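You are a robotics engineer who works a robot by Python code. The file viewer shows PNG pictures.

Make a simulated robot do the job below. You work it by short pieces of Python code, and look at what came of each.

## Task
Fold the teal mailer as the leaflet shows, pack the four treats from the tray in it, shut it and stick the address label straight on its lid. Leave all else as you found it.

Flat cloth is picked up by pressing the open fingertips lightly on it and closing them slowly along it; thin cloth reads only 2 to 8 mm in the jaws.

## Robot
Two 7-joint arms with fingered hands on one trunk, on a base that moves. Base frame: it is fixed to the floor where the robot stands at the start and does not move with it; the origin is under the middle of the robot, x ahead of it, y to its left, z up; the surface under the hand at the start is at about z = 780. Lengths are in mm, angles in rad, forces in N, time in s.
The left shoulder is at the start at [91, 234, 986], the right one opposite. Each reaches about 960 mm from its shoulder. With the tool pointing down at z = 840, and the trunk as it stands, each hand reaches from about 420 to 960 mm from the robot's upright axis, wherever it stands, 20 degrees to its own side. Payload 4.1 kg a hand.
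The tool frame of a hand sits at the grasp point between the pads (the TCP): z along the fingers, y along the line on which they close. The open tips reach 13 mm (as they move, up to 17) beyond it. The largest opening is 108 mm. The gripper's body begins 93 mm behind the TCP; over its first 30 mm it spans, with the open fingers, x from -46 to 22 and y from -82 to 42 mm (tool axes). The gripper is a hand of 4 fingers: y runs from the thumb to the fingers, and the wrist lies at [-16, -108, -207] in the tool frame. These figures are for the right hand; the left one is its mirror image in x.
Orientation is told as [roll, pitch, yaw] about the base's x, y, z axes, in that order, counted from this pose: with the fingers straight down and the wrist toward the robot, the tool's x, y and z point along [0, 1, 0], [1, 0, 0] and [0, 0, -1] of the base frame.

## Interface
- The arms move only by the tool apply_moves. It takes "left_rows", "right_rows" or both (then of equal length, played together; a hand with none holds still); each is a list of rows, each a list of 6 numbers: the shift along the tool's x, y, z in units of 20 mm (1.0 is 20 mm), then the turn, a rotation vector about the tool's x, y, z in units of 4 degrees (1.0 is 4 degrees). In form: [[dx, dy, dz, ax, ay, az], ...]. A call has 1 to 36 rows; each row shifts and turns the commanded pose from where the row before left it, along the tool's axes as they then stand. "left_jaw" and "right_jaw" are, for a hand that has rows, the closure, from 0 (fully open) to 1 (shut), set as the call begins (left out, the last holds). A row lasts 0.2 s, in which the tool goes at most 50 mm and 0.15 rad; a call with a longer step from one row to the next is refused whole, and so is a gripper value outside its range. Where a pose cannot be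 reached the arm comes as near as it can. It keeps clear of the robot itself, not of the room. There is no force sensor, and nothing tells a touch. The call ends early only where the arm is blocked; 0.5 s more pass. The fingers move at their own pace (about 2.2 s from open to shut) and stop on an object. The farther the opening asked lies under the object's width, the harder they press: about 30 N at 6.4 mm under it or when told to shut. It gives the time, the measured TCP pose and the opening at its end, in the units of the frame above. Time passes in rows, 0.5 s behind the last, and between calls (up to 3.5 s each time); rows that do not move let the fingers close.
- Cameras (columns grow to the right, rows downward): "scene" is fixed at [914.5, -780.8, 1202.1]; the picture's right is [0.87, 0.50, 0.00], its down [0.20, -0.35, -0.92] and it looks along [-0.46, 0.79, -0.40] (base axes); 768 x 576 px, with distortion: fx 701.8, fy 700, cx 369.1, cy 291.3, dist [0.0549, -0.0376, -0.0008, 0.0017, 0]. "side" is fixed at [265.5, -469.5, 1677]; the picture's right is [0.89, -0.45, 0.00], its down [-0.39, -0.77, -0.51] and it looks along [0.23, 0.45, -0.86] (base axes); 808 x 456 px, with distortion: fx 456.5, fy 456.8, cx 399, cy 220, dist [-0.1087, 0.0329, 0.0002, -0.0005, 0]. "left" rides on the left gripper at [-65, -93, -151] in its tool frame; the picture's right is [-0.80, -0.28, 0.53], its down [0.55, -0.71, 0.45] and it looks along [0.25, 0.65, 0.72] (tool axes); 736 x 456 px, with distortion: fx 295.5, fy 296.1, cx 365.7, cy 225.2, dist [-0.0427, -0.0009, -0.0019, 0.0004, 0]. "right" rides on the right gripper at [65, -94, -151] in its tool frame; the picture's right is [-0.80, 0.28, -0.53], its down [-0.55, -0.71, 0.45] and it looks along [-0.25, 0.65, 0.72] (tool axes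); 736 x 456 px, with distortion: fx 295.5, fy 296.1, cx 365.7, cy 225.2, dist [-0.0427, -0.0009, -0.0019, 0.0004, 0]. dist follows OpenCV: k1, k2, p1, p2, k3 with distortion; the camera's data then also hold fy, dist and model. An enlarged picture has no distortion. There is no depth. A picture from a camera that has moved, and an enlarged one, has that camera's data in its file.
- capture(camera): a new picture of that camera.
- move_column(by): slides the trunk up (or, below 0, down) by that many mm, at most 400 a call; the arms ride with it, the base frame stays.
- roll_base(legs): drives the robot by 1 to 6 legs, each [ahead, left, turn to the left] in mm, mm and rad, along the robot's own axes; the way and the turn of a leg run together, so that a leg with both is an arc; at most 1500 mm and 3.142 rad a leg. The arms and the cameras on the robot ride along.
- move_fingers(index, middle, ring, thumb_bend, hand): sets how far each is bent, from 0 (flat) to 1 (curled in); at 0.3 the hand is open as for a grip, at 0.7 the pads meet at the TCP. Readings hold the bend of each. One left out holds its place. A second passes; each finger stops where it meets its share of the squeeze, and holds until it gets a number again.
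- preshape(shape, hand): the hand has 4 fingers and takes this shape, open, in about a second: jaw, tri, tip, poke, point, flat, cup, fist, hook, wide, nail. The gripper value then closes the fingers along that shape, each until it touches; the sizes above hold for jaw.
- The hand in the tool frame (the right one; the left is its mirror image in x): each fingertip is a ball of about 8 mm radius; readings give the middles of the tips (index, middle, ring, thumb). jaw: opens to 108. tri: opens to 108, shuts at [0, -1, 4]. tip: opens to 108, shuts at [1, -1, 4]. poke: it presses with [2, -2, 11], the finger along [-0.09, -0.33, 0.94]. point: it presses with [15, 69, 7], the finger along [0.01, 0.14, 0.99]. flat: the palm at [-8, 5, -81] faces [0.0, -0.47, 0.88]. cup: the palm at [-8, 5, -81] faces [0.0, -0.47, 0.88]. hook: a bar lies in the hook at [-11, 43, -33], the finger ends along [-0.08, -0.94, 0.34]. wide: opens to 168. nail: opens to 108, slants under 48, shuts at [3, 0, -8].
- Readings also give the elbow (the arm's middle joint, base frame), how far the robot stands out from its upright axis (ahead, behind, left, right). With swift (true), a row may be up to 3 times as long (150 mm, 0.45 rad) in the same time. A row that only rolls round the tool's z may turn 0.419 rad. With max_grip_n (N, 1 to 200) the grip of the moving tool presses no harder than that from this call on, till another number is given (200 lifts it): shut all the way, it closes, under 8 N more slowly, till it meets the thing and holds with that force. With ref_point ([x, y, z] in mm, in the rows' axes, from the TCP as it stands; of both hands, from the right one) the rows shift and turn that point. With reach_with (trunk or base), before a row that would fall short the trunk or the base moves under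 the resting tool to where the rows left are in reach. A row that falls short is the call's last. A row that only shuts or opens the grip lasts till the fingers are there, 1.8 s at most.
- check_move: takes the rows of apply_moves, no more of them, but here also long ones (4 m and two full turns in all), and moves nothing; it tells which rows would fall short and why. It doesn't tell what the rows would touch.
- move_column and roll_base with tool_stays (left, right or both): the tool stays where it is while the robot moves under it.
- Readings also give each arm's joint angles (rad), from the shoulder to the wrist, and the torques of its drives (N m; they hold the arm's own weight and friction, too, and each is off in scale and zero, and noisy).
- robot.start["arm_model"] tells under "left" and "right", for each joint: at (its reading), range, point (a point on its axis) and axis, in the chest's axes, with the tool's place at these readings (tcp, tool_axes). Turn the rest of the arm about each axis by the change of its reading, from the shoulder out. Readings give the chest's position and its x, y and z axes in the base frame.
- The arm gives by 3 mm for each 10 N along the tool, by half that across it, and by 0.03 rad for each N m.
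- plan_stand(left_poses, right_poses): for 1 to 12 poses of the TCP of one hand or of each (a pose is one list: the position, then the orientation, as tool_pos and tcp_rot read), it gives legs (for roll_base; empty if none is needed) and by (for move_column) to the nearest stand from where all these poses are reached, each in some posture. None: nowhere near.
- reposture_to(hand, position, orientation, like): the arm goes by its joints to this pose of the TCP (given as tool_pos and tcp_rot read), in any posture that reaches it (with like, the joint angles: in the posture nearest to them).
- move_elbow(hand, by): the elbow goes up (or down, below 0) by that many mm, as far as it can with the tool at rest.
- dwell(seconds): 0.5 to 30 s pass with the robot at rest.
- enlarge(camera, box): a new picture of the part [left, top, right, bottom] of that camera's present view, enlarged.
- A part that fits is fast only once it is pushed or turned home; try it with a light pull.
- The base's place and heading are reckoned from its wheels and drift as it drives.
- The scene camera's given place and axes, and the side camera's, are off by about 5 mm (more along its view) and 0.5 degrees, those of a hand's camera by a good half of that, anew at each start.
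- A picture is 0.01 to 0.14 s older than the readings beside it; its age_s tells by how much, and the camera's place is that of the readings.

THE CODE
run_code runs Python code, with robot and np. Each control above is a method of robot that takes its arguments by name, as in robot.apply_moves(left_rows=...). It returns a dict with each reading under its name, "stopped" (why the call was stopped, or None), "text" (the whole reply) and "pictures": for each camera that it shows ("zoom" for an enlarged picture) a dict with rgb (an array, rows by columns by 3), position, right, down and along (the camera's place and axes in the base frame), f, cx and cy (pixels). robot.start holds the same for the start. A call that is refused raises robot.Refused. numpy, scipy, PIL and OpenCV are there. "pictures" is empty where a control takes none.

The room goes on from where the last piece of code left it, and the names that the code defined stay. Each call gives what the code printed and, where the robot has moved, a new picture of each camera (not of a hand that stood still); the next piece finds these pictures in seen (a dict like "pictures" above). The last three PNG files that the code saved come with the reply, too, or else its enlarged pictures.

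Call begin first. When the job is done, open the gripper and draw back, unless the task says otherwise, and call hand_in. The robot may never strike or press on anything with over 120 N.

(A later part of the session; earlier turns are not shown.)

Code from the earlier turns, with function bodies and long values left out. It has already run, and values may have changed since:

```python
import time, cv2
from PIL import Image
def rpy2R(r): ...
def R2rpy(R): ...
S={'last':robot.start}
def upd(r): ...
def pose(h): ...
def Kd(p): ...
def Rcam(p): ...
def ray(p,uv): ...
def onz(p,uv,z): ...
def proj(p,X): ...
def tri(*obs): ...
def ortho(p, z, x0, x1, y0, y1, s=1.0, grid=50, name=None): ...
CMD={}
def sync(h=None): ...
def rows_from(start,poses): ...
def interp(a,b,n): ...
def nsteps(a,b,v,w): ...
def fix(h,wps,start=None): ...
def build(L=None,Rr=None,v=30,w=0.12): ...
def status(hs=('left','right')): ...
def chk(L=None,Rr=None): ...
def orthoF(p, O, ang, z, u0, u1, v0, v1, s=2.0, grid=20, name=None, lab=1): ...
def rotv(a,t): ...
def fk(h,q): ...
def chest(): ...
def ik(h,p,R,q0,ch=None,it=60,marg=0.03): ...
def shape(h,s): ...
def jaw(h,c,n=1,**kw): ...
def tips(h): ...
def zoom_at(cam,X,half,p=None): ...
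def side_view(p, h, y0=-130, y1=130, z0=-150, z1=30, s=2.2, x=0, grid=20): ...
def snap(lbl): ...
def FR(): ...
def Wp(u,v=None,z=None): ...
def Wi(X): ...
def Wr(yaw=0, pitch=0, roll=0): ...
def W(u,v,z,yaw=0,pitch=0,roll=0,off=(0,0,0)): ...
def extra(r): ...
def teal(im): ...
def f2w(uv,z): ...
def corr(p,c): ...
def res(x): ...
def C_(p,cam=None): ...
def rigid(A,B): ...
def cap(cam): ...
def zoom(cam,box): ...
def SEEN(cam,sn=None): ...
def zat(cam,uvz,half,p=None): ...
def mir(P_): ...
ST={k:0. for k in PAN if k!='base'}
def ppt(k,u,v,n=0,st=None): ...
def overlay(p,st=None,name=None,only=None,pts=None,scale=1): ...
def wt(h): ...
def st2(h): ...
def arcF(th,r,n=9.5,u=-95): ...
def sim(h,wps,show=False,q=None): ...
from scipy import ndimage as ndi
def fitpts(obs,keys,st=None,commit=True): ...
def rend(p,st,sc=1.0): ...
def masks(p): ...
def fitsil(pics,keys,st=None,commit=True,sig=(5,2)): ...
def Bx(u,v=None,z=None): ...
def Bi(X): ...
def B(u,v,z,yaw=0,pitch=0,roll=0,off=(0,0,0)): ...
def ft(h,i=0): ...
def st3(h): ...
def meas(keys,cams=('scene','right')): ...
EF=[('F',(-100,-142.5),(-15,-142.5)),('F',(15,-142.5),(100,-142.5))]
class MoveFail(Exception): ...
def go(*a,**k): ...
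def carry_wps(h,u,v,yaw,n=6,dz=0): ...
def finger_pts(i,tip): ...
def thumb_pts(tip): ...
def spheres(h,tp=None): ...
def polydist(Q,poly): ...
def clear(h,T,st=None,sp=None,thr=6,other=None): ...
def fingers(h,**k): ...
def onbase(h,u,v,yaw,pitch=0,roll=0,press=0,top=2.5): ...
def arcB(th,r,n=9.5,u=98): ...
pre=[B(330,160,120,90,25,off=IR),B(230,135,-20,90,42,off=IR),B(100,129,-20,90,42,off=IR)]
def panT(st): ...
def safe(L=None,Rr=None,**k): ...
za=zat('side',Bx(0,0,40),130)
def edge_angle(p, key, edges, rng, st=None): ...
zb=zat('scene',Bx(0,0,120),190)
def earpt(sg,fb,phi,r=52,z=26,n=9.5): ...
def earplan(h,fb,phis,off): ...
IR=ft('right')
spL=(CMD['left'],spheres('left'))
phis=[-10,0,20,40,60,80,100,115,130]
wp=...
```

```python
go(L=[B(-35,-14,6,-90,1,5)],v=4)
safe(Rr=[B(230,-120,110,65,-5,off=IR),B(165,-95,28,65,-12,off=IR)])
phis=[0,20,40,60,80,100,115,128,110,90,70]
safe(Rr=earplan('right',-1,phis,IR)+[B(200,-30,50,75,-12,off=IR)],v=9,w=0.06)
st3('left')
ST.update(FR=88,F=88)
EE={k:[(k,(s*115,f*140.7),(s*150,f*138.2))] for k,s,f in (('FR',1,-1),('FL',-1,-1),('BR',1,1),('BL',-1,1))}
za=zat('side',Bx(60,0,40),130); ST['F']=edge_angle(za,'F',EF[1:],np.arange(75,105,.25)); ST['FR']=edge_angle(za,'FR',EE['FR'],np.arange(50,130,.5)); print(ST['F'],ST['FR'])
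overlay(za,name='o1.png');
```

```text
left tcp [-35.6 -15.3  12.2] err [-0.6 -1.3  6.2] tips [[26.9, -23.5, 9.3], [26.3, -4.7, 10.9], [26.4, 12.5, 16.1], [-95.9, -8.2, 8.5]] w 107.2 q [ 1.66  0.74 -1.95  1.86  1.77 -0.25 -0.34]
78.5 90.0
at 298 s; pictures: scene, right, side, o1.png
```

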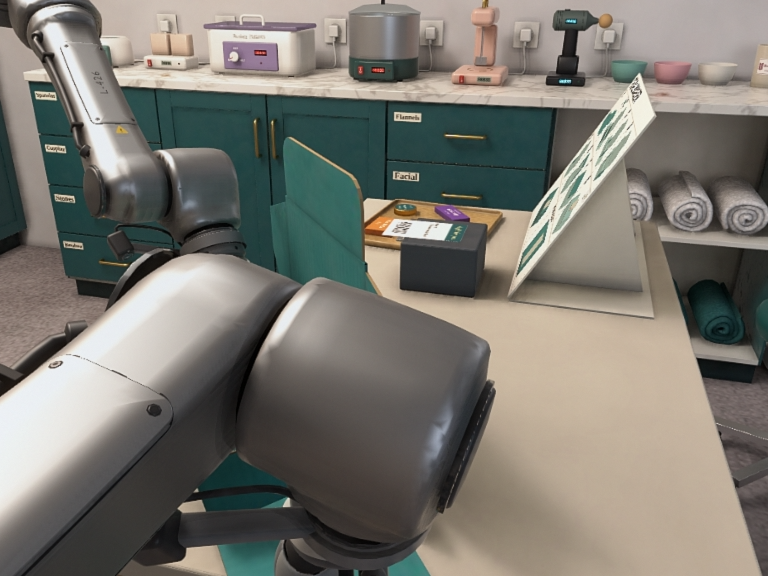

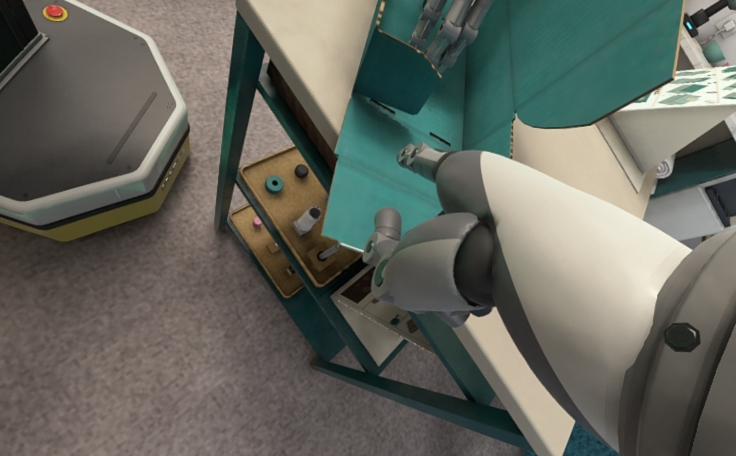

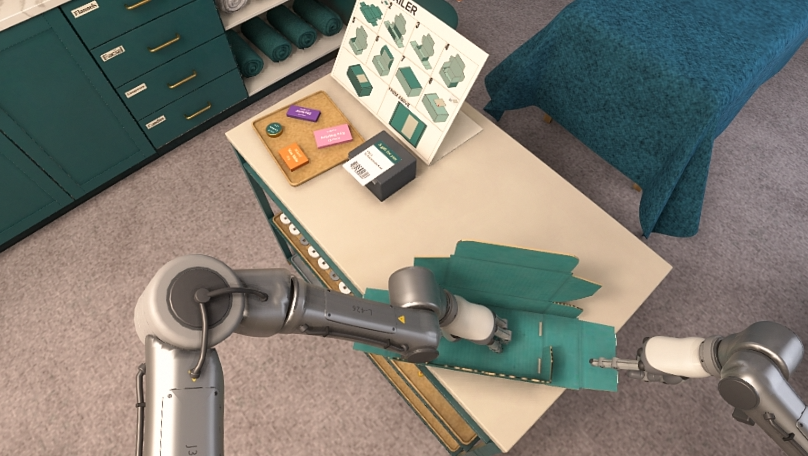

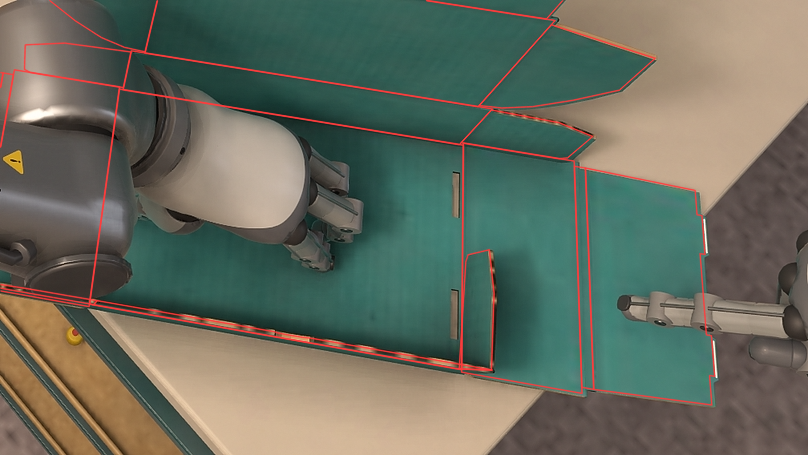

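```python
safe(Rr=[B(235,20,50,90,-12,off=IR),B(215,98,35,100,-12,off=IR),B(165,95,27,100,-12,off=IR)])
phis=[0,20,40,60,80,100,115,128,110,90,70]
safe(Rr=earplan('right',1,phis,IR)+[B(200,20,50,80,-12,off=IR)],v=9,w=0.06)
upd(robot.dwell(seconds=1)); st3('left')
ST.update(BR=88,B=88)
zb=zat('side',Bx(0,20,60),260); fitsil([zb],['u','v','yaw','B'],sig=(4,2))
za=zat('side',Bx(60,0,40),130); ST['F']=edge_angle(za,'F',EF[1:],np.arange(70,105,.25))
for k in ('FR','BR'): ST[k]=edge_angle(za,k,EE[k],np.arange(50,130,.5))
print(ST)
overlay(za,name='o1.png');
```

```text
left tcp [-36.2 -12.3  12.7] err [-1.2  1.7  6.7] tips [[26.4, -20.6, 9.7], [25.8, -0.7, 11.9], [25.9, 15.4, 16.5], [-96.5, -5.2, 9.2]] w 102.8 q [ 1.66  0.74 -1.95  1.86  1.76 -0.25 -0.34]
{'u': 32.8, 'v': -61.6, 'yaw': 0.2, 'B': 88.5}
{'F': 77.75, 'B': 88.49894273609894, 'FR': 91.5, 'FL': 0.0, 'BR': 81.5, 'BL': 0.0, 'lid': 0, 'DR': 0.0, 'DL': 0.0, 'T': 0.0, 'R1': 0.0, 'R2': 0.0, 'R3': 0.0, 'L1': 0.0, 'L2': 0.0, 'L3': 0.0, 'u': 32.761675618871465, 'v': -61.62033069511467, 'yaw': 0.1776736071102535, 'tx': 0, 'ty': 0, 'z': 0.0}
at 309 s; pictures: scene, right, left, side, o1.png
```

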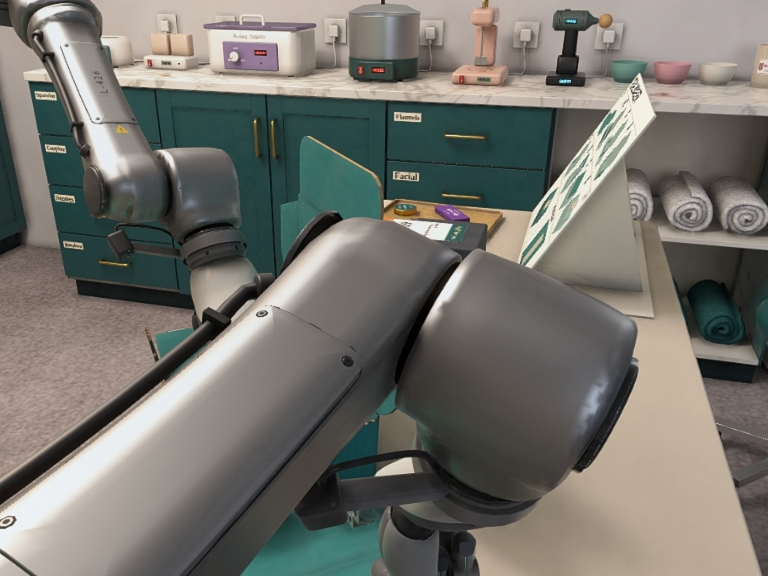

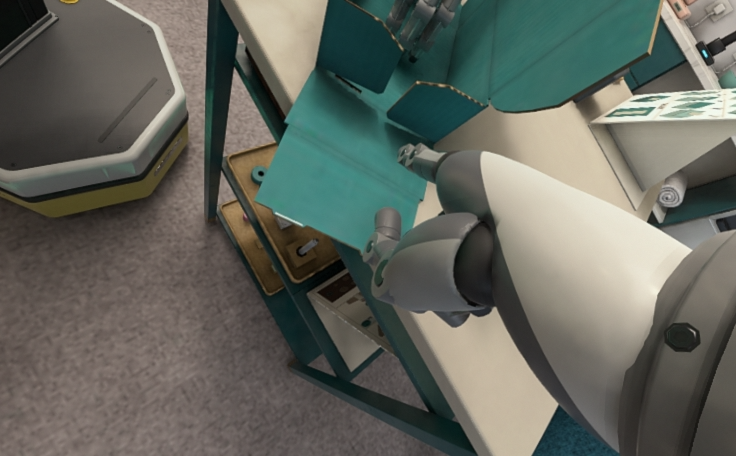

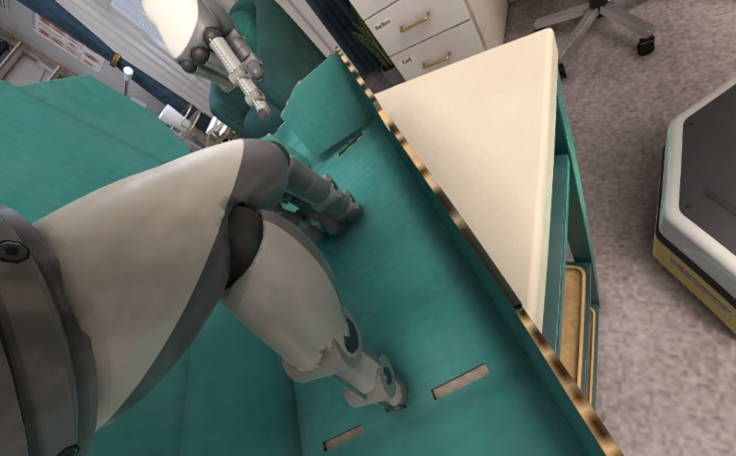

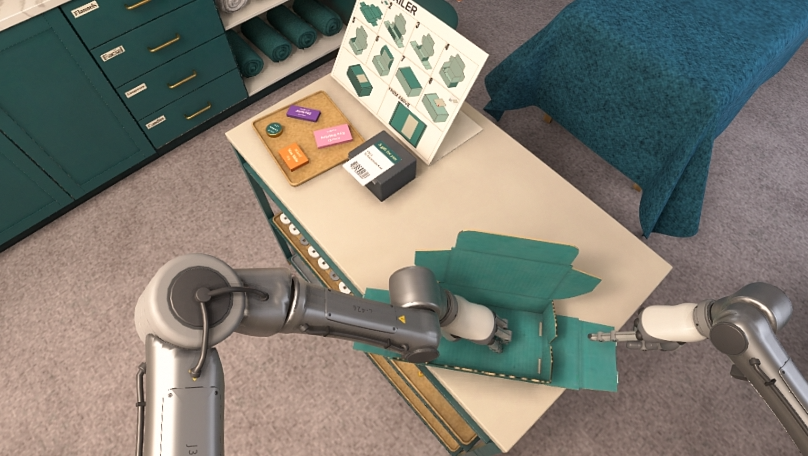

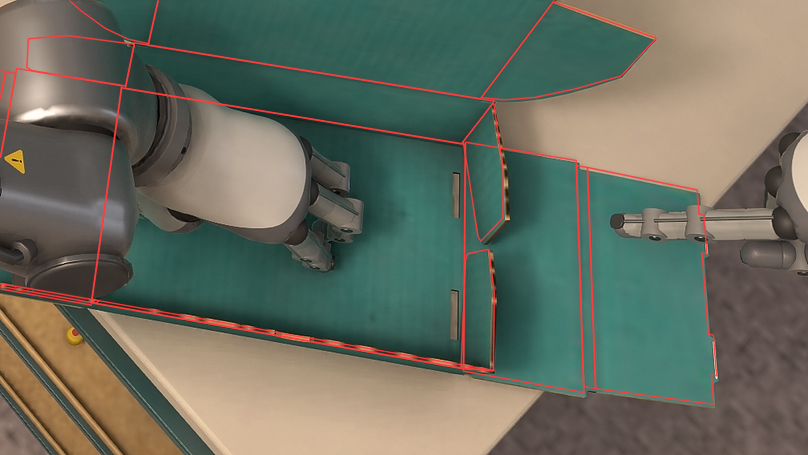

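```python
phis=[70,90,110,125,137,115,90,70]
safe(Rr=earplan('right',1,phis,IR)+[B(200,20,50,80,-12,off=IR)],v=9,w=0.06)
wp=[B(210,-60,110,60,-5,off=IR),B(110,-125,70,40,0,off=IR),B(*arcF(68,55,u=75),40,0,off=IR)]
for T in wp: print(clear('right',T,other=spL))
safe(Rr=wp)
safe(Rr=[B(*arcF(t,55,u=75),40,0,off=IR) for t in (80,93,93,80,68)]+[B(140,-140,80,45,0,off=IR)],v=4)
za=zat('side',Bx(60,0,40),130); ST['F']=edge_angle(za,'F',EF[1:],np.arange(70,105,.25))
for k in ('FR','BR'): ST[k]=edge_angle(za,k,EE[k],np.arange(50,130,.5))
print({k:ST[k] for k in ('F','FR','BR')})
overlay(za,name='o1.png');
```

```text
{'F': 88.0, 'FR': 91.5, 'BR': 93.0}
at 329 s; pictures: scene, right, side, o1.png
```

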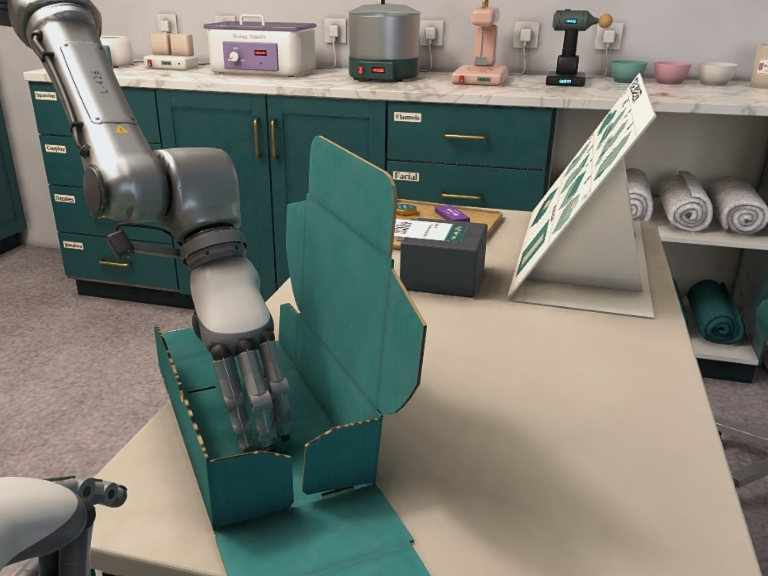

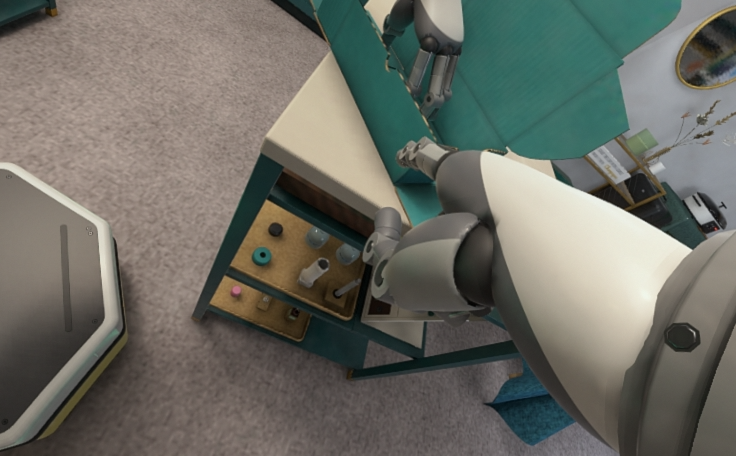

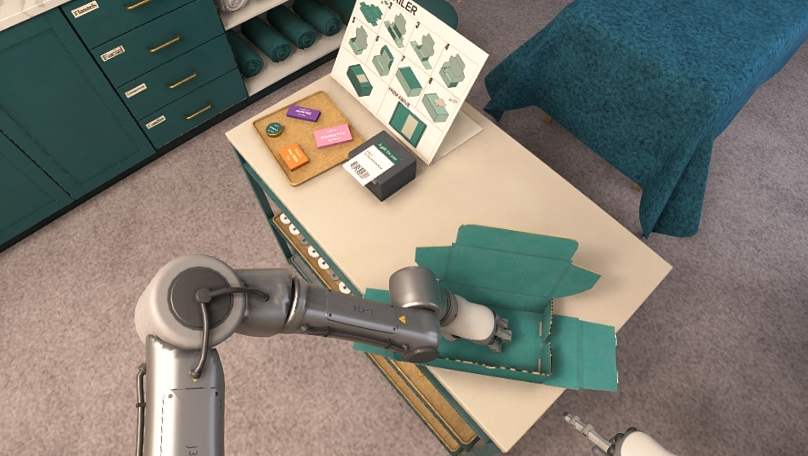

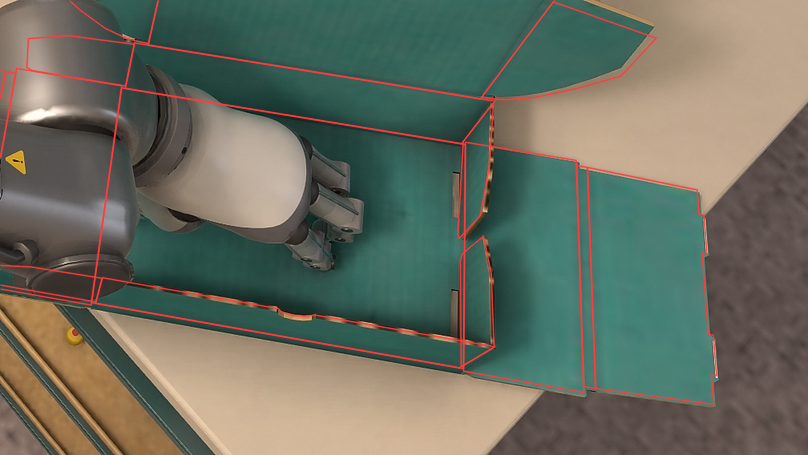

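```python
safe(L=[B(-35,-14,125,-90,1,5)],v=20)
safe(L=[B(-260,-40,190,-65,-5)],Rr=[B(220,-80,200,70,0,off=IR)])
shape('right','jaw'); jaw('right',0); 
def stick(h):
    shape(h,'point'); fingers(h,index=0.0); upd(robot.dwell(seconds=0.8)); print(h,S['last'][h+'_fingertips']); return ft(h)
IL=stick('left')
za=zat('side',Bx(0,20,60),260); zb=cap('scene'); fitsil([za,zb],['u','v','yaw','B'],sig=(4,2))
safe(Rr=[B(100,-30,150,85,1,-5),B(30,-14,115,90,1,-5),B(30,-14,22,90,1,-5)])
print(clear('right',CMD['right'],thr=12))
go(Rr=[B(30,-14,7.5,90,1,-5)],v=4); st3('right')
spR=(CMD['right'],spheres('right'))
phis=[-10,0,20,40,60,80,100,115,130]
for fb,key in ((-1,'FL'),(1,'BL')):
    wp=earplan('left',fb,phis,IL)
    for ph,T in zip(phis,wp): print(key,ph,clear('left',T,dict(ST,**({key:max(ph,0)} if fb<0 else {key:max(ph,0),'FL':90})),other=spR,thr=3))
    print(sim('left',wp),chk(L=wp)['text'].split('\n')[0])
```

```text
left [[-11.9, 98.1, -19.9], [11.0, -8.2, -59.5], [27.3, -9.6, -67.9], [-11.1, 35.2, -30.2]]
{'u': 32.3, 'v': -62.5, 'yaw': 0.1, 'B': 85.7}
idxT/base:8 thT/base:9 thT/FR:9 midT/base:9 idxT/table:11 thD/FR:11 thT/BR:12 thT/table:12
right tcp [ 26.7 -13.8  11.9] err [-3.3  0.2  4.4] tips [[-34.2, -22.0, 8.9], [-34.2, -3.3, 10.7], [-34.9, 13.9, 15.5], [86.9, -6.3, 9.5]] w 102.9 q [ 1.7   0.81 -1.99  1.85  2.17 -0.27 -0.78]
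FL -10 
FL 0 idxT/FL:-4 idxD/FL:-2 idxM/FL:-0
FL 20 idxT/FL:-6 idxD/FL:-3 idxM/FL:1
FL 40 idxT/FL:-7 idxD/FL:-3 idxM/FL:2
FL 60 idxT/FL:-8 idxD/FL:-3
FL 80 idxT/FL:-8 idxD/FL:-3
FL 100 idxT/FL:-8 idxD/FL:-3
FL 115 idxT/FL:-8 idxD/FL:-3
FL 130 idxT/FL:-6 idxD/FL:-2
(0.0, 0.2, [1.7, 0.93, -1.96, 1.86, 2.0, -0.57, -0.59], [[-419.0, -257.0, 452.0], [-349.0, -193.0, 396.0], [-216.0, -66.0, 252.0], [-193.0, -65.0, 202.0]]) every row is in reach
BL -10 
BL 0 idxT/BL:-5 idxD/BL:-4 idxM/BL:-4
BL 20 idxT/BL:-7 idxD/BL:-5 idxM/BL:-2
BL 40 idxT/BL:-8 idxD/BL:-5 idxM/BL:-0
BL 60 idxT/BL:-8 idxD/BL:-4 idxM/BL:2
BL 80 idxT/BL:-8 idxD/BL:-4
BL 100 idxT/BL:-8 idxD/BL:-3
BL 115 idxT/BL:-7 idxD/BL:-2
BL 130 idxT/BL:-6 idxD/BL:-1
(0.1, 0.51, [1.74, 0.89, -2.05, 1.81, 1.96, -0.48, -0.34], [[-402.0, -252.0, 462.0], [-339.0, -185.0, 401.0], [-217.0, -53.0, 252.0], [-194.0, -47.0, 202.0]]) every row is in reach
at 344 s; pictures: scene, right, left, side, 318_zoom.png
```

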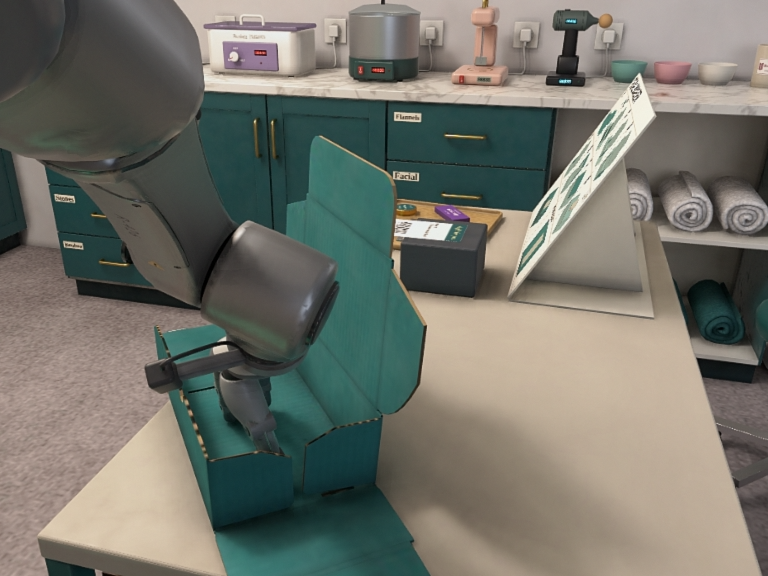

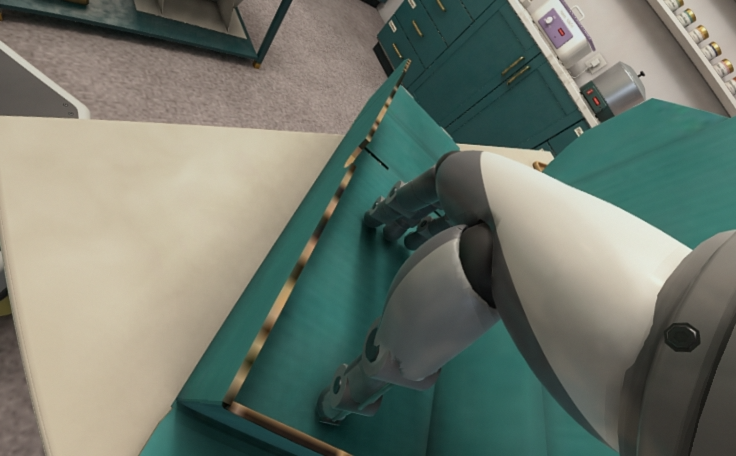

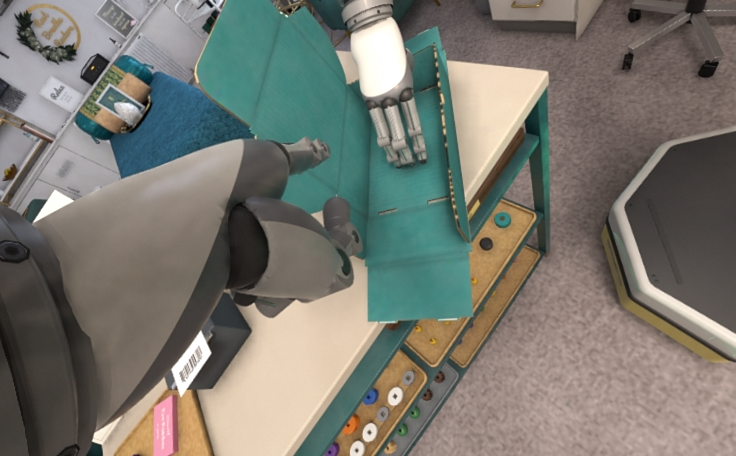

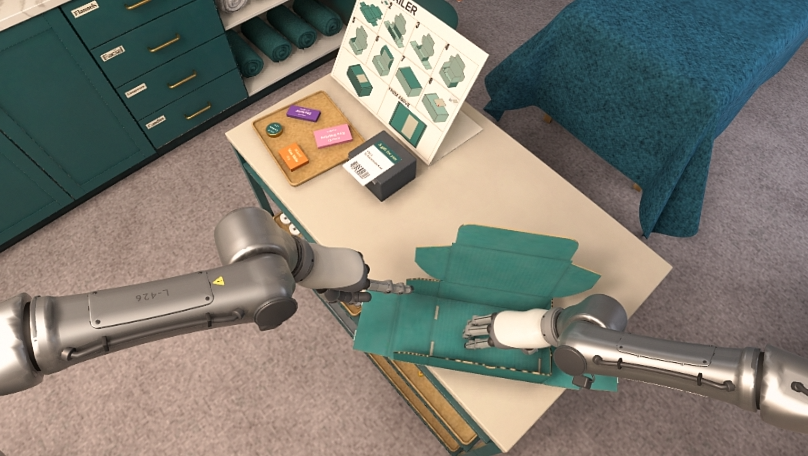

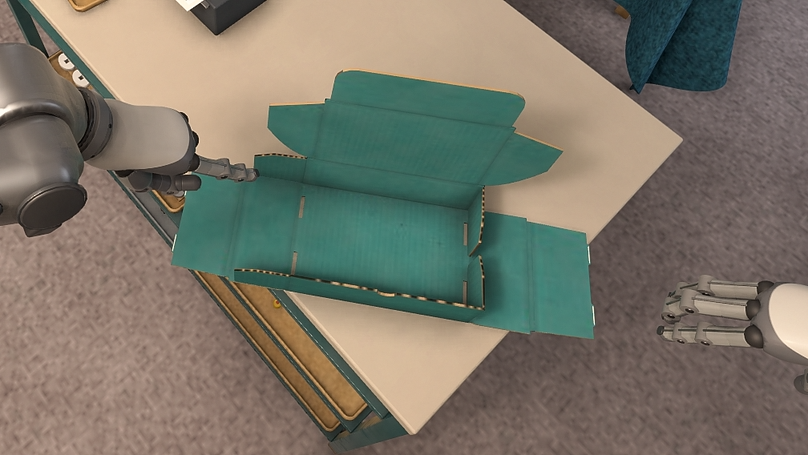

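```python
go(Rr=[B(32,-14,6,90,1,-5)],v=4)
IL=ft('left'); print(IL)
safe(L=[B(-230,-120,110,-65,-5,off=IL),B(-165,-95,28,-65,-12,off=IL)]); IL=ft('left'); print(IL)
phis=[0,20,40,60,80,100,115,128,110,90,70]
safe(L=earplan('left',-1,phis,IL)+[B(-200,-30,50,-75,-12,off=IL)],v=9,w=0.06)
safe(L=[B(-235,20,50,-90,-12,off=IL),B(-215,98,35,-100,-12,off=IL),B(-165,97,27,-100,-12,off=IL)])
phis=[0,20,40,60,80,100,115,133,110,90,70]
safe(L=earplan('left',1,phis,IL)+[B(-220,20,50,-80,-12,off=IL)],v=9,w=0.06)
upd(robot.dwell(seconds=1)); st3('right')
ST.update(BL=88,FL=88,B=84,F=80)
zb=zat('side',Bx(0,20,60),260); fitsil([zb],['u','v','yaw','B'],sig=(4,2))
za=zat('side',Bx(-60,0,40),130); ST['F']=edge_angle(za,'F',EF[:1],np.arange(68,105,.25))
for k in ('FL','BL'): ST[k]=edge_angle(za,k,EE[k],np.arange(50,130,.5))
def show(): print({k:round(float(v),1) for k,v in ST.items()})
show()
overlay(za,name='o1.png');
```

```text
[-13.  105.3 -27.1]
[-11.9 104.3 -27.3]
right tcp [ 27.8 -14.4  12.4] err [-4.2 -0.4  6.4] tips [[-34.1, -23.2, 8.0], [-33.9, -4.5, 10.6], [-33.7, 13.5, 15.8], [85.8, -6.8, 10.7]] w 101.9 q [ 1.71  0.81 -2.01  1.85  2.18 -0.26 -0.79]
{'u': 32.6, 'v': -61.4, 'yaw': 0.4, 'B': 84.0}
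{'F': 77.8, 'B': 84.0, 'FR': 91.5, 'FL': 81.0, 'BR': 93.0, 'BL': 92.5, 'lid': 0.0, 'DR': 0.0, 'DL': 0.0, 'T': 0.0, 'R1': 0.0, 'R2': 0.0, 'R3': 0.0, 'L1': 0.0, 'L2': 0.0, 'L3': 0.0, 'u': 32.6, 'v': -61.4, 'yaw': 0.4, 'tx': 0.0, 'ty': 0.0, 'z': 0.0}
at 369 s; pictures: scene, left, side, o1.png
```

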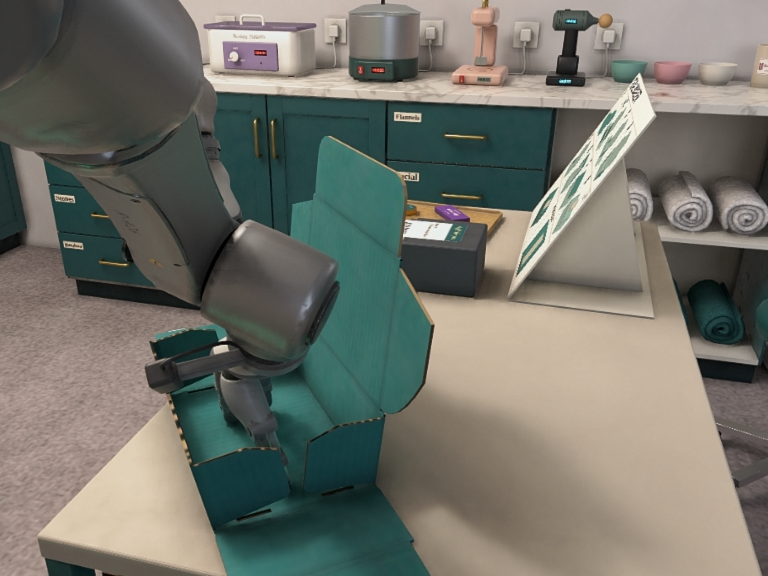

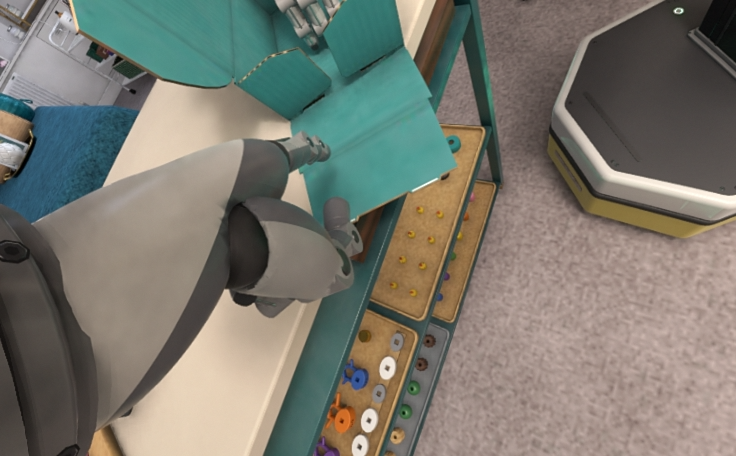

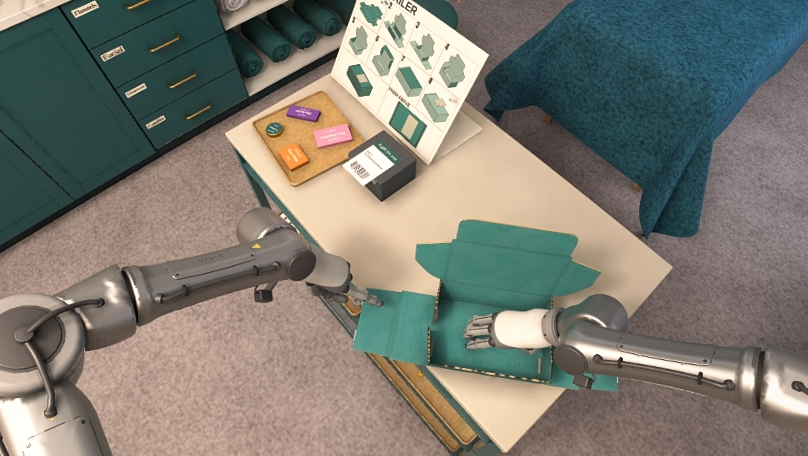

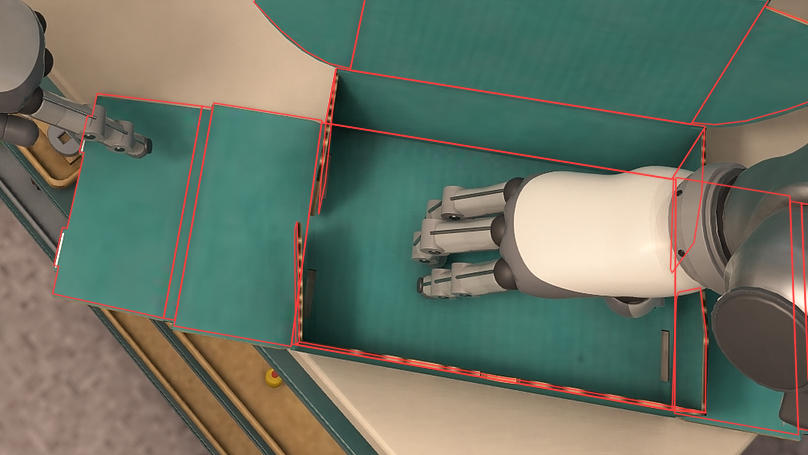

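```python
phis=[70,90,110,125,134,115,90,70]
safe(L=earplan('left',-1,phis,IL)+[B(-200,-30,50,-75,-12,off=IL)],v=9,w=0.06)
safe(L=[B(-210,-60,110,-60,-5,off=IL),B(-110,-125,70,-40,0,off=IL),B(*arcF(68,55,u=-75),-40,0,off=IL)])
safe(L=[B(*arcF(t,55,u=-75),-40,0,off=IL) for t in (80,93,93,80,68)]+[B(-140,-140,80,-45,0,off=IL)],v=4)
za=zat('side',Bx(-60,0,40),130); ST['F']=edge_angle(za,'F',EF[:1],np.arange(68,105,.25))
for k in ('FL','BL'): ST[k]=edge_angle(za,k,EE[k],np.arange(50,130,.5))
show(); overlay(za,name='o1.png')
def sidest(sg,a1,a2,a3):
    k='R' if sg>0 else 'L'; return dict(ST,**{k+'1':a1,k+'2':a2,k+'3':a3})
def sidept(sg,a1,a2,a3,r,v,n=9.5):
    return Bi(ppt(('R' if sg>0 else 'L')+'3',sg*(191+r),v,-n,st=sidest(sg,a1,a2,a3)))
spR=(CMD['right'],spheres('right'))
planS=[(0,0,0,45,-35,45),(10,4,4,45,-35,45),(25,10,10,45,-30,45),(45,13,13,45,-20,40),(65,15,15,48,-10,28),(88,17,17,50,0,15),(90,25,25,50,0,5)]
for a1,a2,a3,r_,v_,pi in planS:
    q=sidept(-1,a1,a2,a3,r_,v_); print(a1,a2,np.round(q),clear('left',B(*q,-90,pi,off=IL),sidest(-1,a1,a2,a3),other=spR))
pre=[B(-300,-100,90,-70,20,off=IL),B(-290,-35,-18,-90,45,off=IL),B(-236,-35,-18,-90,45,off=IL)]
wp=[B(*sidept(-1,a1,a2,a3,r_,v_),-90,pi,off=IL) for a1,a2,a3,r_,v_,pi in planS]
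print(sim('left',pre),sim('left',pre+wp),chk(L=pre+wp)['text'].split('\n')[0])
```

```text
Traceback (most recent call last):
  File "code58", line 4, in <module>
    safe(L=[B(-210,-60,110,-60,-5,off=IL),B(-110,-125,70,-40,0,off=IL),B(*arcF(68,55,u=-75),-40,0,off=IL)])
    ~~~~^^^^^^^^^^^^^^^^^^^^^^^^^^^^^^^^^^^^^^^^^^^^^^^^^^^^^^^^^^^^^^^^^^^^^^^^^^^^^^^^^^^^^^^^^^^^^^^^^^^
  File "code49", line 4, in safe
    if not c.startswith('every'): raise MoveFail(c)
                                  ^^^^^^^^^^^^^^^^^
MoveFail: left hand would fall short: row 2 (row 2: joint 3, 4 at its end (1 is at the shoulder); short by 4.0 mm and 0.017 rad; another posture of the arm reaches the last pose; with reach_with the robot looks for a place from which the rows are in reach)
at 380 s; pictures: scene, left, side
```

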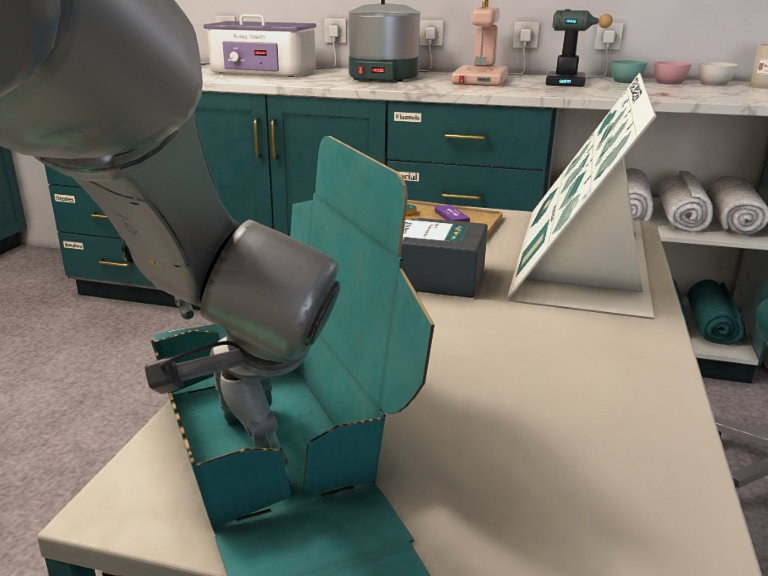

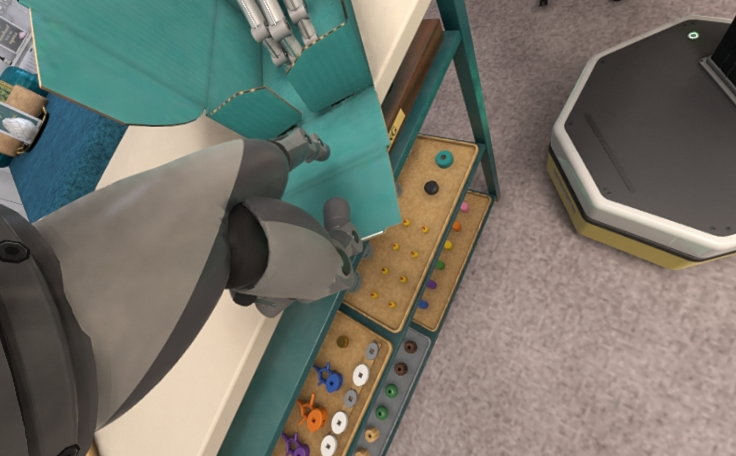

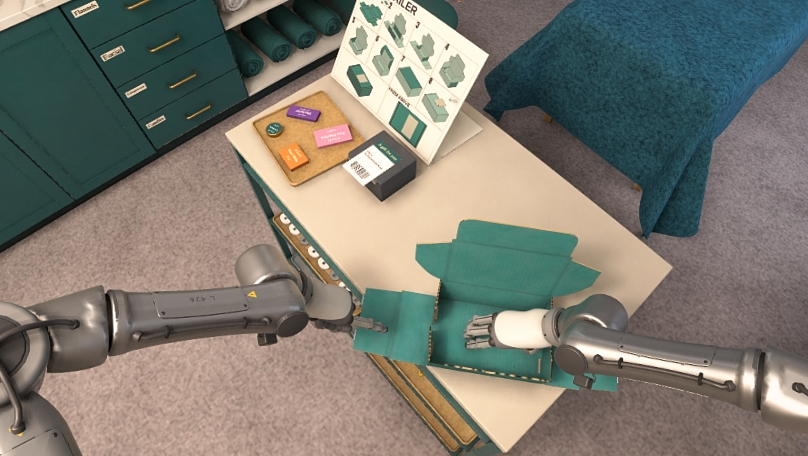

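```python
safe(L=[B(-210,-60,90,-70,-5,off=IL),B(-150,-115,65,-65,0,off=IL),B(*arcF(66,55,u=-85),-62,0,off=IL)])
safe(L=[B(*arcF(t,55,u=-85),-62,0,off=IL) for t in (80,93,93,80,68)]+[B(-200,-120,80,-70,0,off=IL)],v=4)
za=zat('side',Bx(-60,0,40),130); ST['F']=edge_angle(za,'F',EF[:1],np.arange(68,105,.25))
for k in ('FL','BL'): ST[k]=edge_angle(za,k,EE[k],np.arange(50,130,.5))
show(); overlay(za,name='o1.png')
def sidest(sg,a1,a2,a3):
    k='R' if sg>0 else 'L'; return dict(ST,**{k+'1':a1,k+'2':a2,k+'3':a3})
def sidept(sg,a1,a2,a3,r,v,n=9.5):
    return Bi(ppt(('R' if sg>0 else 'L')+'3',sg*(191+r),v,-n,st=sidest(sg,a1,a2,a3)))
spR=(CMD['right'],spheres('right'))
planS=[(0,0,0,45,-35,45),(10,4,4,45,-35,45),(25,10,10,45,-30,45),(45,13,13,45,-20,40),(65,15,15,48,-10,28),(88,17,17,50,0,15),(90,25,25,50,0,5)]
for a1,a2,a3,r_,v_,pi in planS:
    q=sidept(-1,a1,a2,a3,r_,v_); print(a1,a2,np.round(q),clear('left',B(*q,-90,pi,off=IL),sidest(-1,a1,a2,a3),other=spR))
pre=[B(-300,-80,70,-80,20,off=IL),B(-290,-35,-18,-90,45,off=IL),B(-236,-35,-18,-90,45,off=IL)]
wp=[B(*sidept(-1,a1,a2,a3,r_,v_),-90,pi,off=IL) for a1,a2,a3,r_,v_,pi in planS]
print(sim('left',pre),sim('left',pre+wp),chk(L=pre+wp)['text'].split('\n')[0])
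```

```text
{'F': 88.0, 'B': 84.0, 'FR': 91.5, 'FL': 83.5, 'BR': 93.0, 'BL': 92.5, 'lid': 0.0, 'DR': 0.0, 'DL': 0.0, 'T': 0.0, 'R1': 0.0, 'R2': 0.0, 'R3': 0.0, 'L1': 0.0, 'L2': 0.0, 'L3': 0.0, 'u': 32.6, 'v': -61.4, 'yaw': 0.4, 'tx': 0.0, 'ty': 0.0, 'z': 0.0}
0 0 [-236.  -35.   -8.] idxT/L3:-0 idxD/L3:1 idxM/L3:2
10 4 [-235.  -35.   20.] idxT/L3:-0 idxD/L3:3
25 10 [-222.  -30.   61.] idxT/L3:-0
45 13 [-191.  -20.   97.] idxT/L3:-0
65 15 [-150.  -10.  121.] idxT/L3:-0
88 17 [-95.   0. 127.] idxT/L3:-0
90 25 [-78.  -0. 118.] idxT/L3:-0
(0.1, 0.06, [0.75, 0.82, -1.01, 0.83, 2.81, -1.41, -2.0], [[-472.0, -341.0, 166.0], [-493.0, -246.0, 114.0], [-481.0, -71.0, -41.0], [-426.0, -71.0, -49.0]]) (0.1, 0.04, [1.71, 0.99, -1.89, 1.66, 2.64, -0.65, -1.22], [[-437.0, -271.0, 462.0], [-381.0, -185.0, 422.0], [-273.0, -35.0, 279.0], [-236.0, -35.0, 238.0]]) every row is in reach
at 392 s; pictures: scene, left, side, o1.png
```

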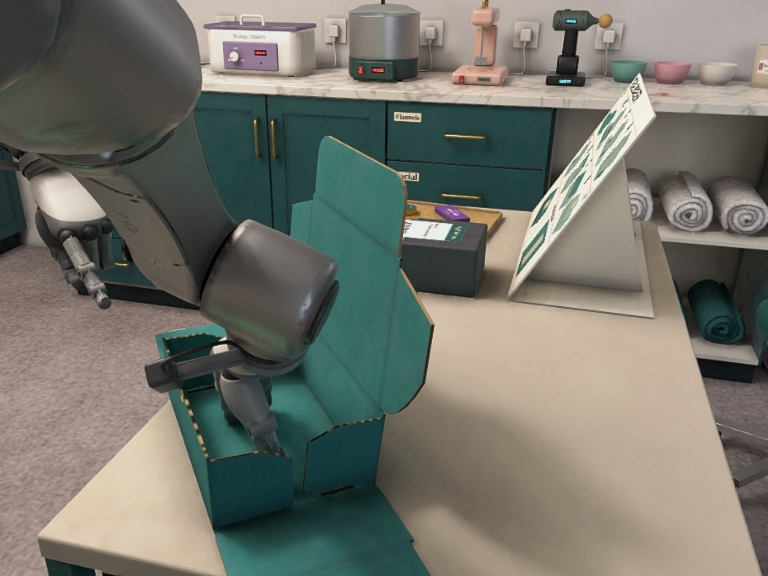

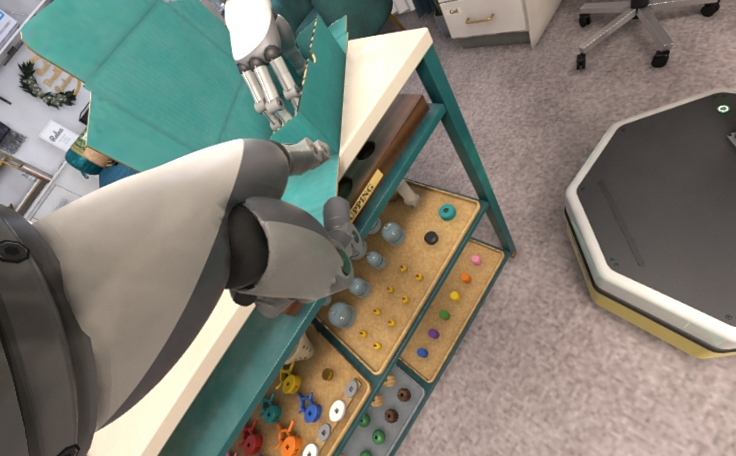

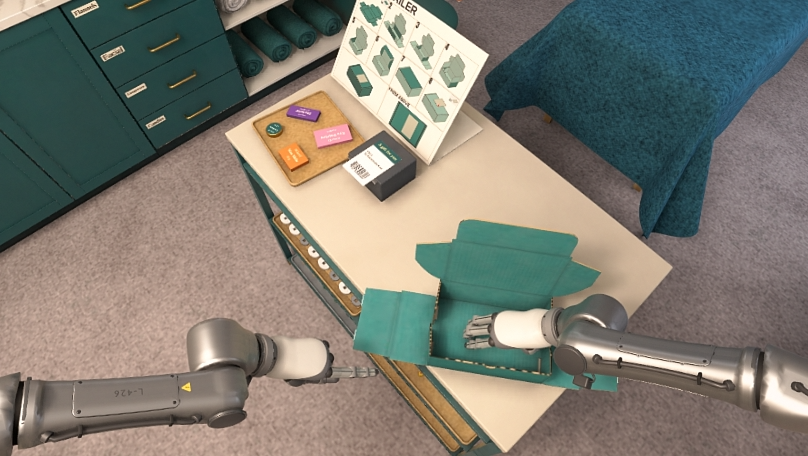

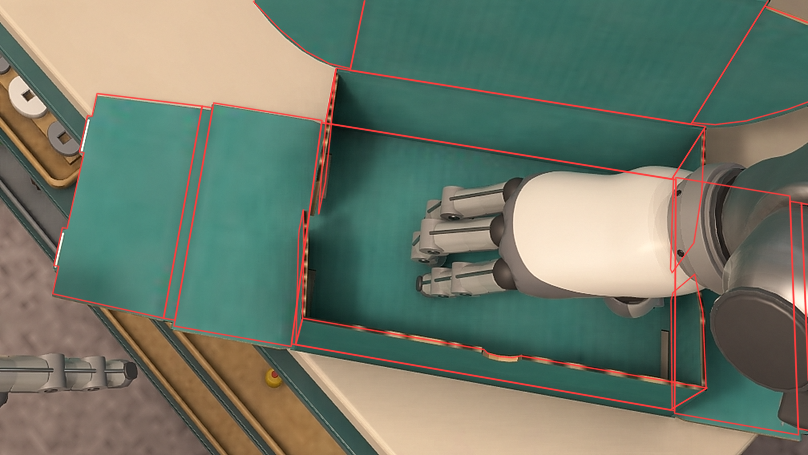

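```python
pre=[B(-300,-80,70,-78,20,off=IL),B(-290,-40,-18,-80,43,off=IL),B(-236,-38,-18,-80,43,off=IL)]
safe(L=pre[:2]); safe(L=pre[2:],v=15)
wp=[B(*sidept(-1,a1,a2,a3,r_,v_),-80 if a1<40 else -88,min(pi,43),off=IL) for a1,a2,a3,r_,v_,pi in planS]
safe(L=wp,v=8,w=0.06); st3('left'); st3('right')
ST.update(L1=90,L2=25,L3=25)
za=zat('side',Bx(-60,0,60),140); zb=zat('scene',Bx(-60,0,80),130); zc=cap('right')
back=[B(*sidept(-1,a1,a2,a3,r_,v_),-88,pi,off=IL) for a1,a2,a3,r_,v_,pi in [(88,17,17,50,0,10),(70,12,12,50,0,15),(50,8,8,50,0,15)]]+[B(-260,-10,130,-85,10,off=IL)]
safe(L=back,v=10,w=0.06)
Image.fromarray(np.hstack([overlay(za),cv2.resize(overlay(zb),(607,455))])).save('o1.png')
```

```text
left tcp [-181.7    9.2   83.4] err [-2.   0.8  1.4] tips [[-75.3, -1.7, 126.5], [-196.0, 19.7, 141.8], [-198.7, 35.9, 150.1], [-149.3, -0.9, 116.9]] w 58.6 q [ 1.07  1.02 -0.98  1.8   1.87 -1.02 -0.69]
right tcp [ 27.  -15.7  12.4] err [-4.5 -0.4  6.4] tips [[-35.4, -23.2, 8.9], [-34.8, -5.4, 10.4], [-34.4, 12.4, 15.8], [85.0, -8.4, 10.7]] w 102.4 q [ 1.72  0.81 -2.    1.85  2.18 -0.26 -0.79]
at 408 s; pictures: scene, left, side, o1.png
```

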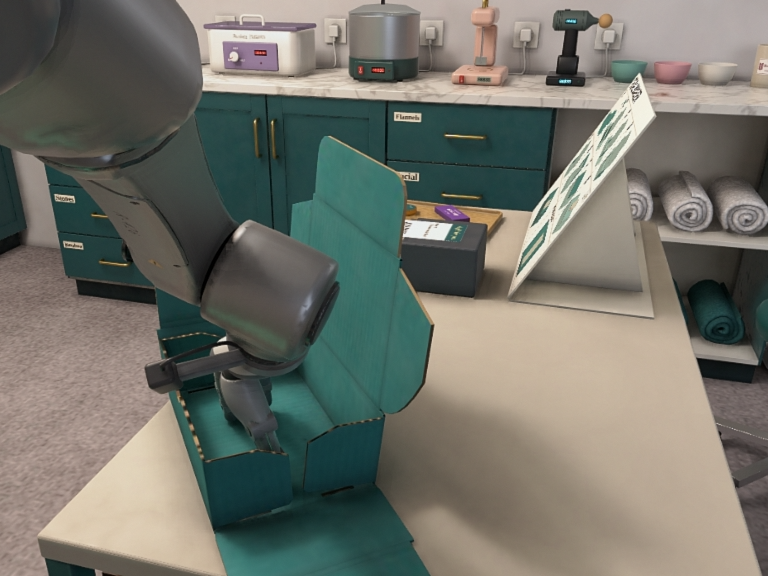

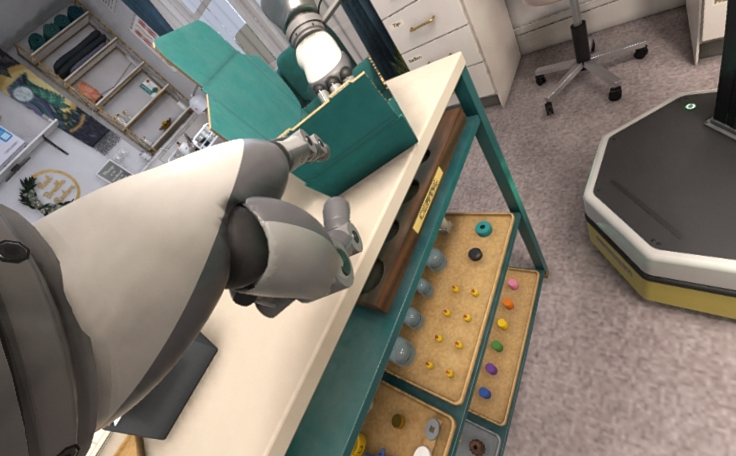

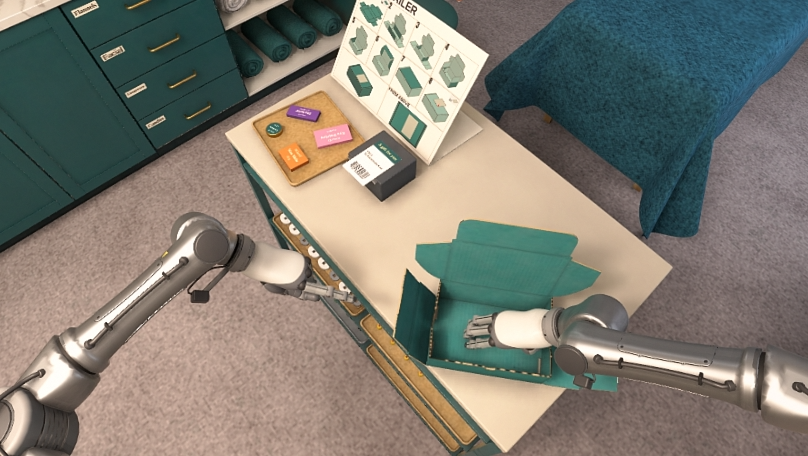

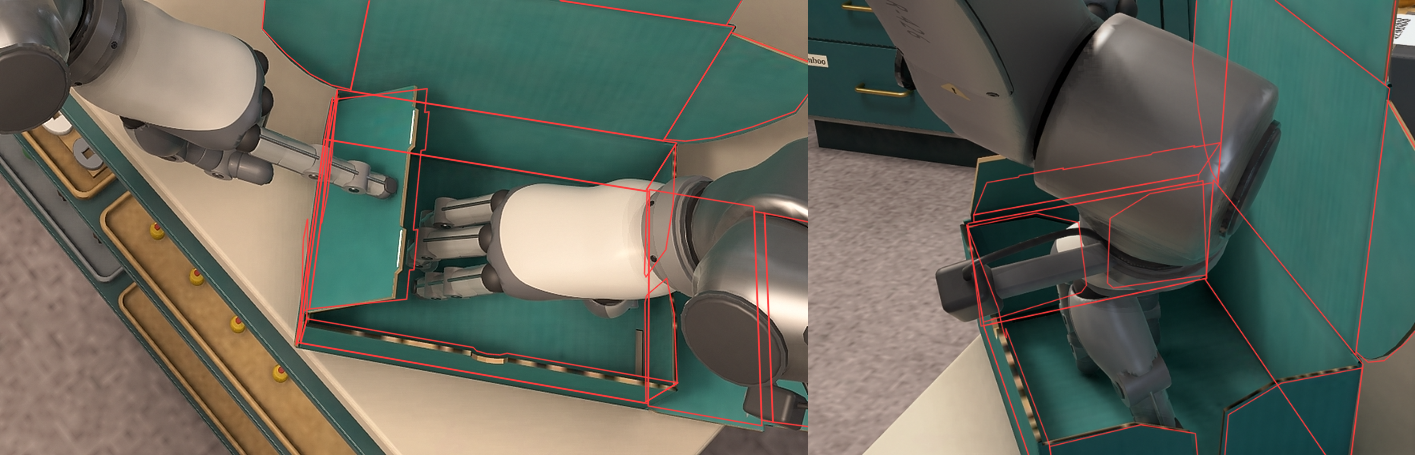

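```python
ST.update(L1=60,L2=10,L3=8)
safe(Rr=[B(32,-14,120,90,1,-5)],v=20)
jaw('right',0.85); 
safe(Rr=[B(60,-2,120,35,0,0)])
T=B(60,-2,22,35,0,0); print(clear('right',T,thr=14)); safe(Rr=[T],v=20)
shape('left','jaw'); jaw('left',0.5); upd(robot.dwell(seconds=0.8))
za=zat('side',Bx(0,20,60),240); zb=cap('left')
fitsil([za],['u','v','yaw','B'],sig=(4,2)); fitsil([za,zb],['L1','L2'],sig=(6,3,2))
go(Rr=[B(60,-2,7,35,0,0)],v=4); st3('right')
print(S['last']['left_fingertips'])
overlay(za,name='o1.png'); overlay(zb,name='o2.png');
```

```text
midT/base:6 idxT/base:7 thT/base:8 ringT/base:9 midT/table:10 idxT/table:10 midD/base:11 thT/table:11 idxD/base:12
{'u': 30.0, 'v': -62.1, 'yaw': -0.0, 'B': 84.0}
{'L1': 56.6, 'L2': 10.1}
right tcp [57.3 -2.3 13.5] err [-2.7 -0.3  6.5] tips [[41.8, 5.2, 9.1], [55.9, 16.4, 9.1], [69.9, 28.2, 12.2], [67.5, -16.2, 10.7]] w 16.3 q [ 1.08  0.91 -1.37  2.05  0.7  -0.94  0.96]
[[-8.6, 35.0, 3.9], [10.1, 34.3, 4.1], [26.9, 35.4, 0.1], [3.4, -35.1, 2.6]]
at 422 s; pictures: scene, right, side, o1.png, o2.png
```

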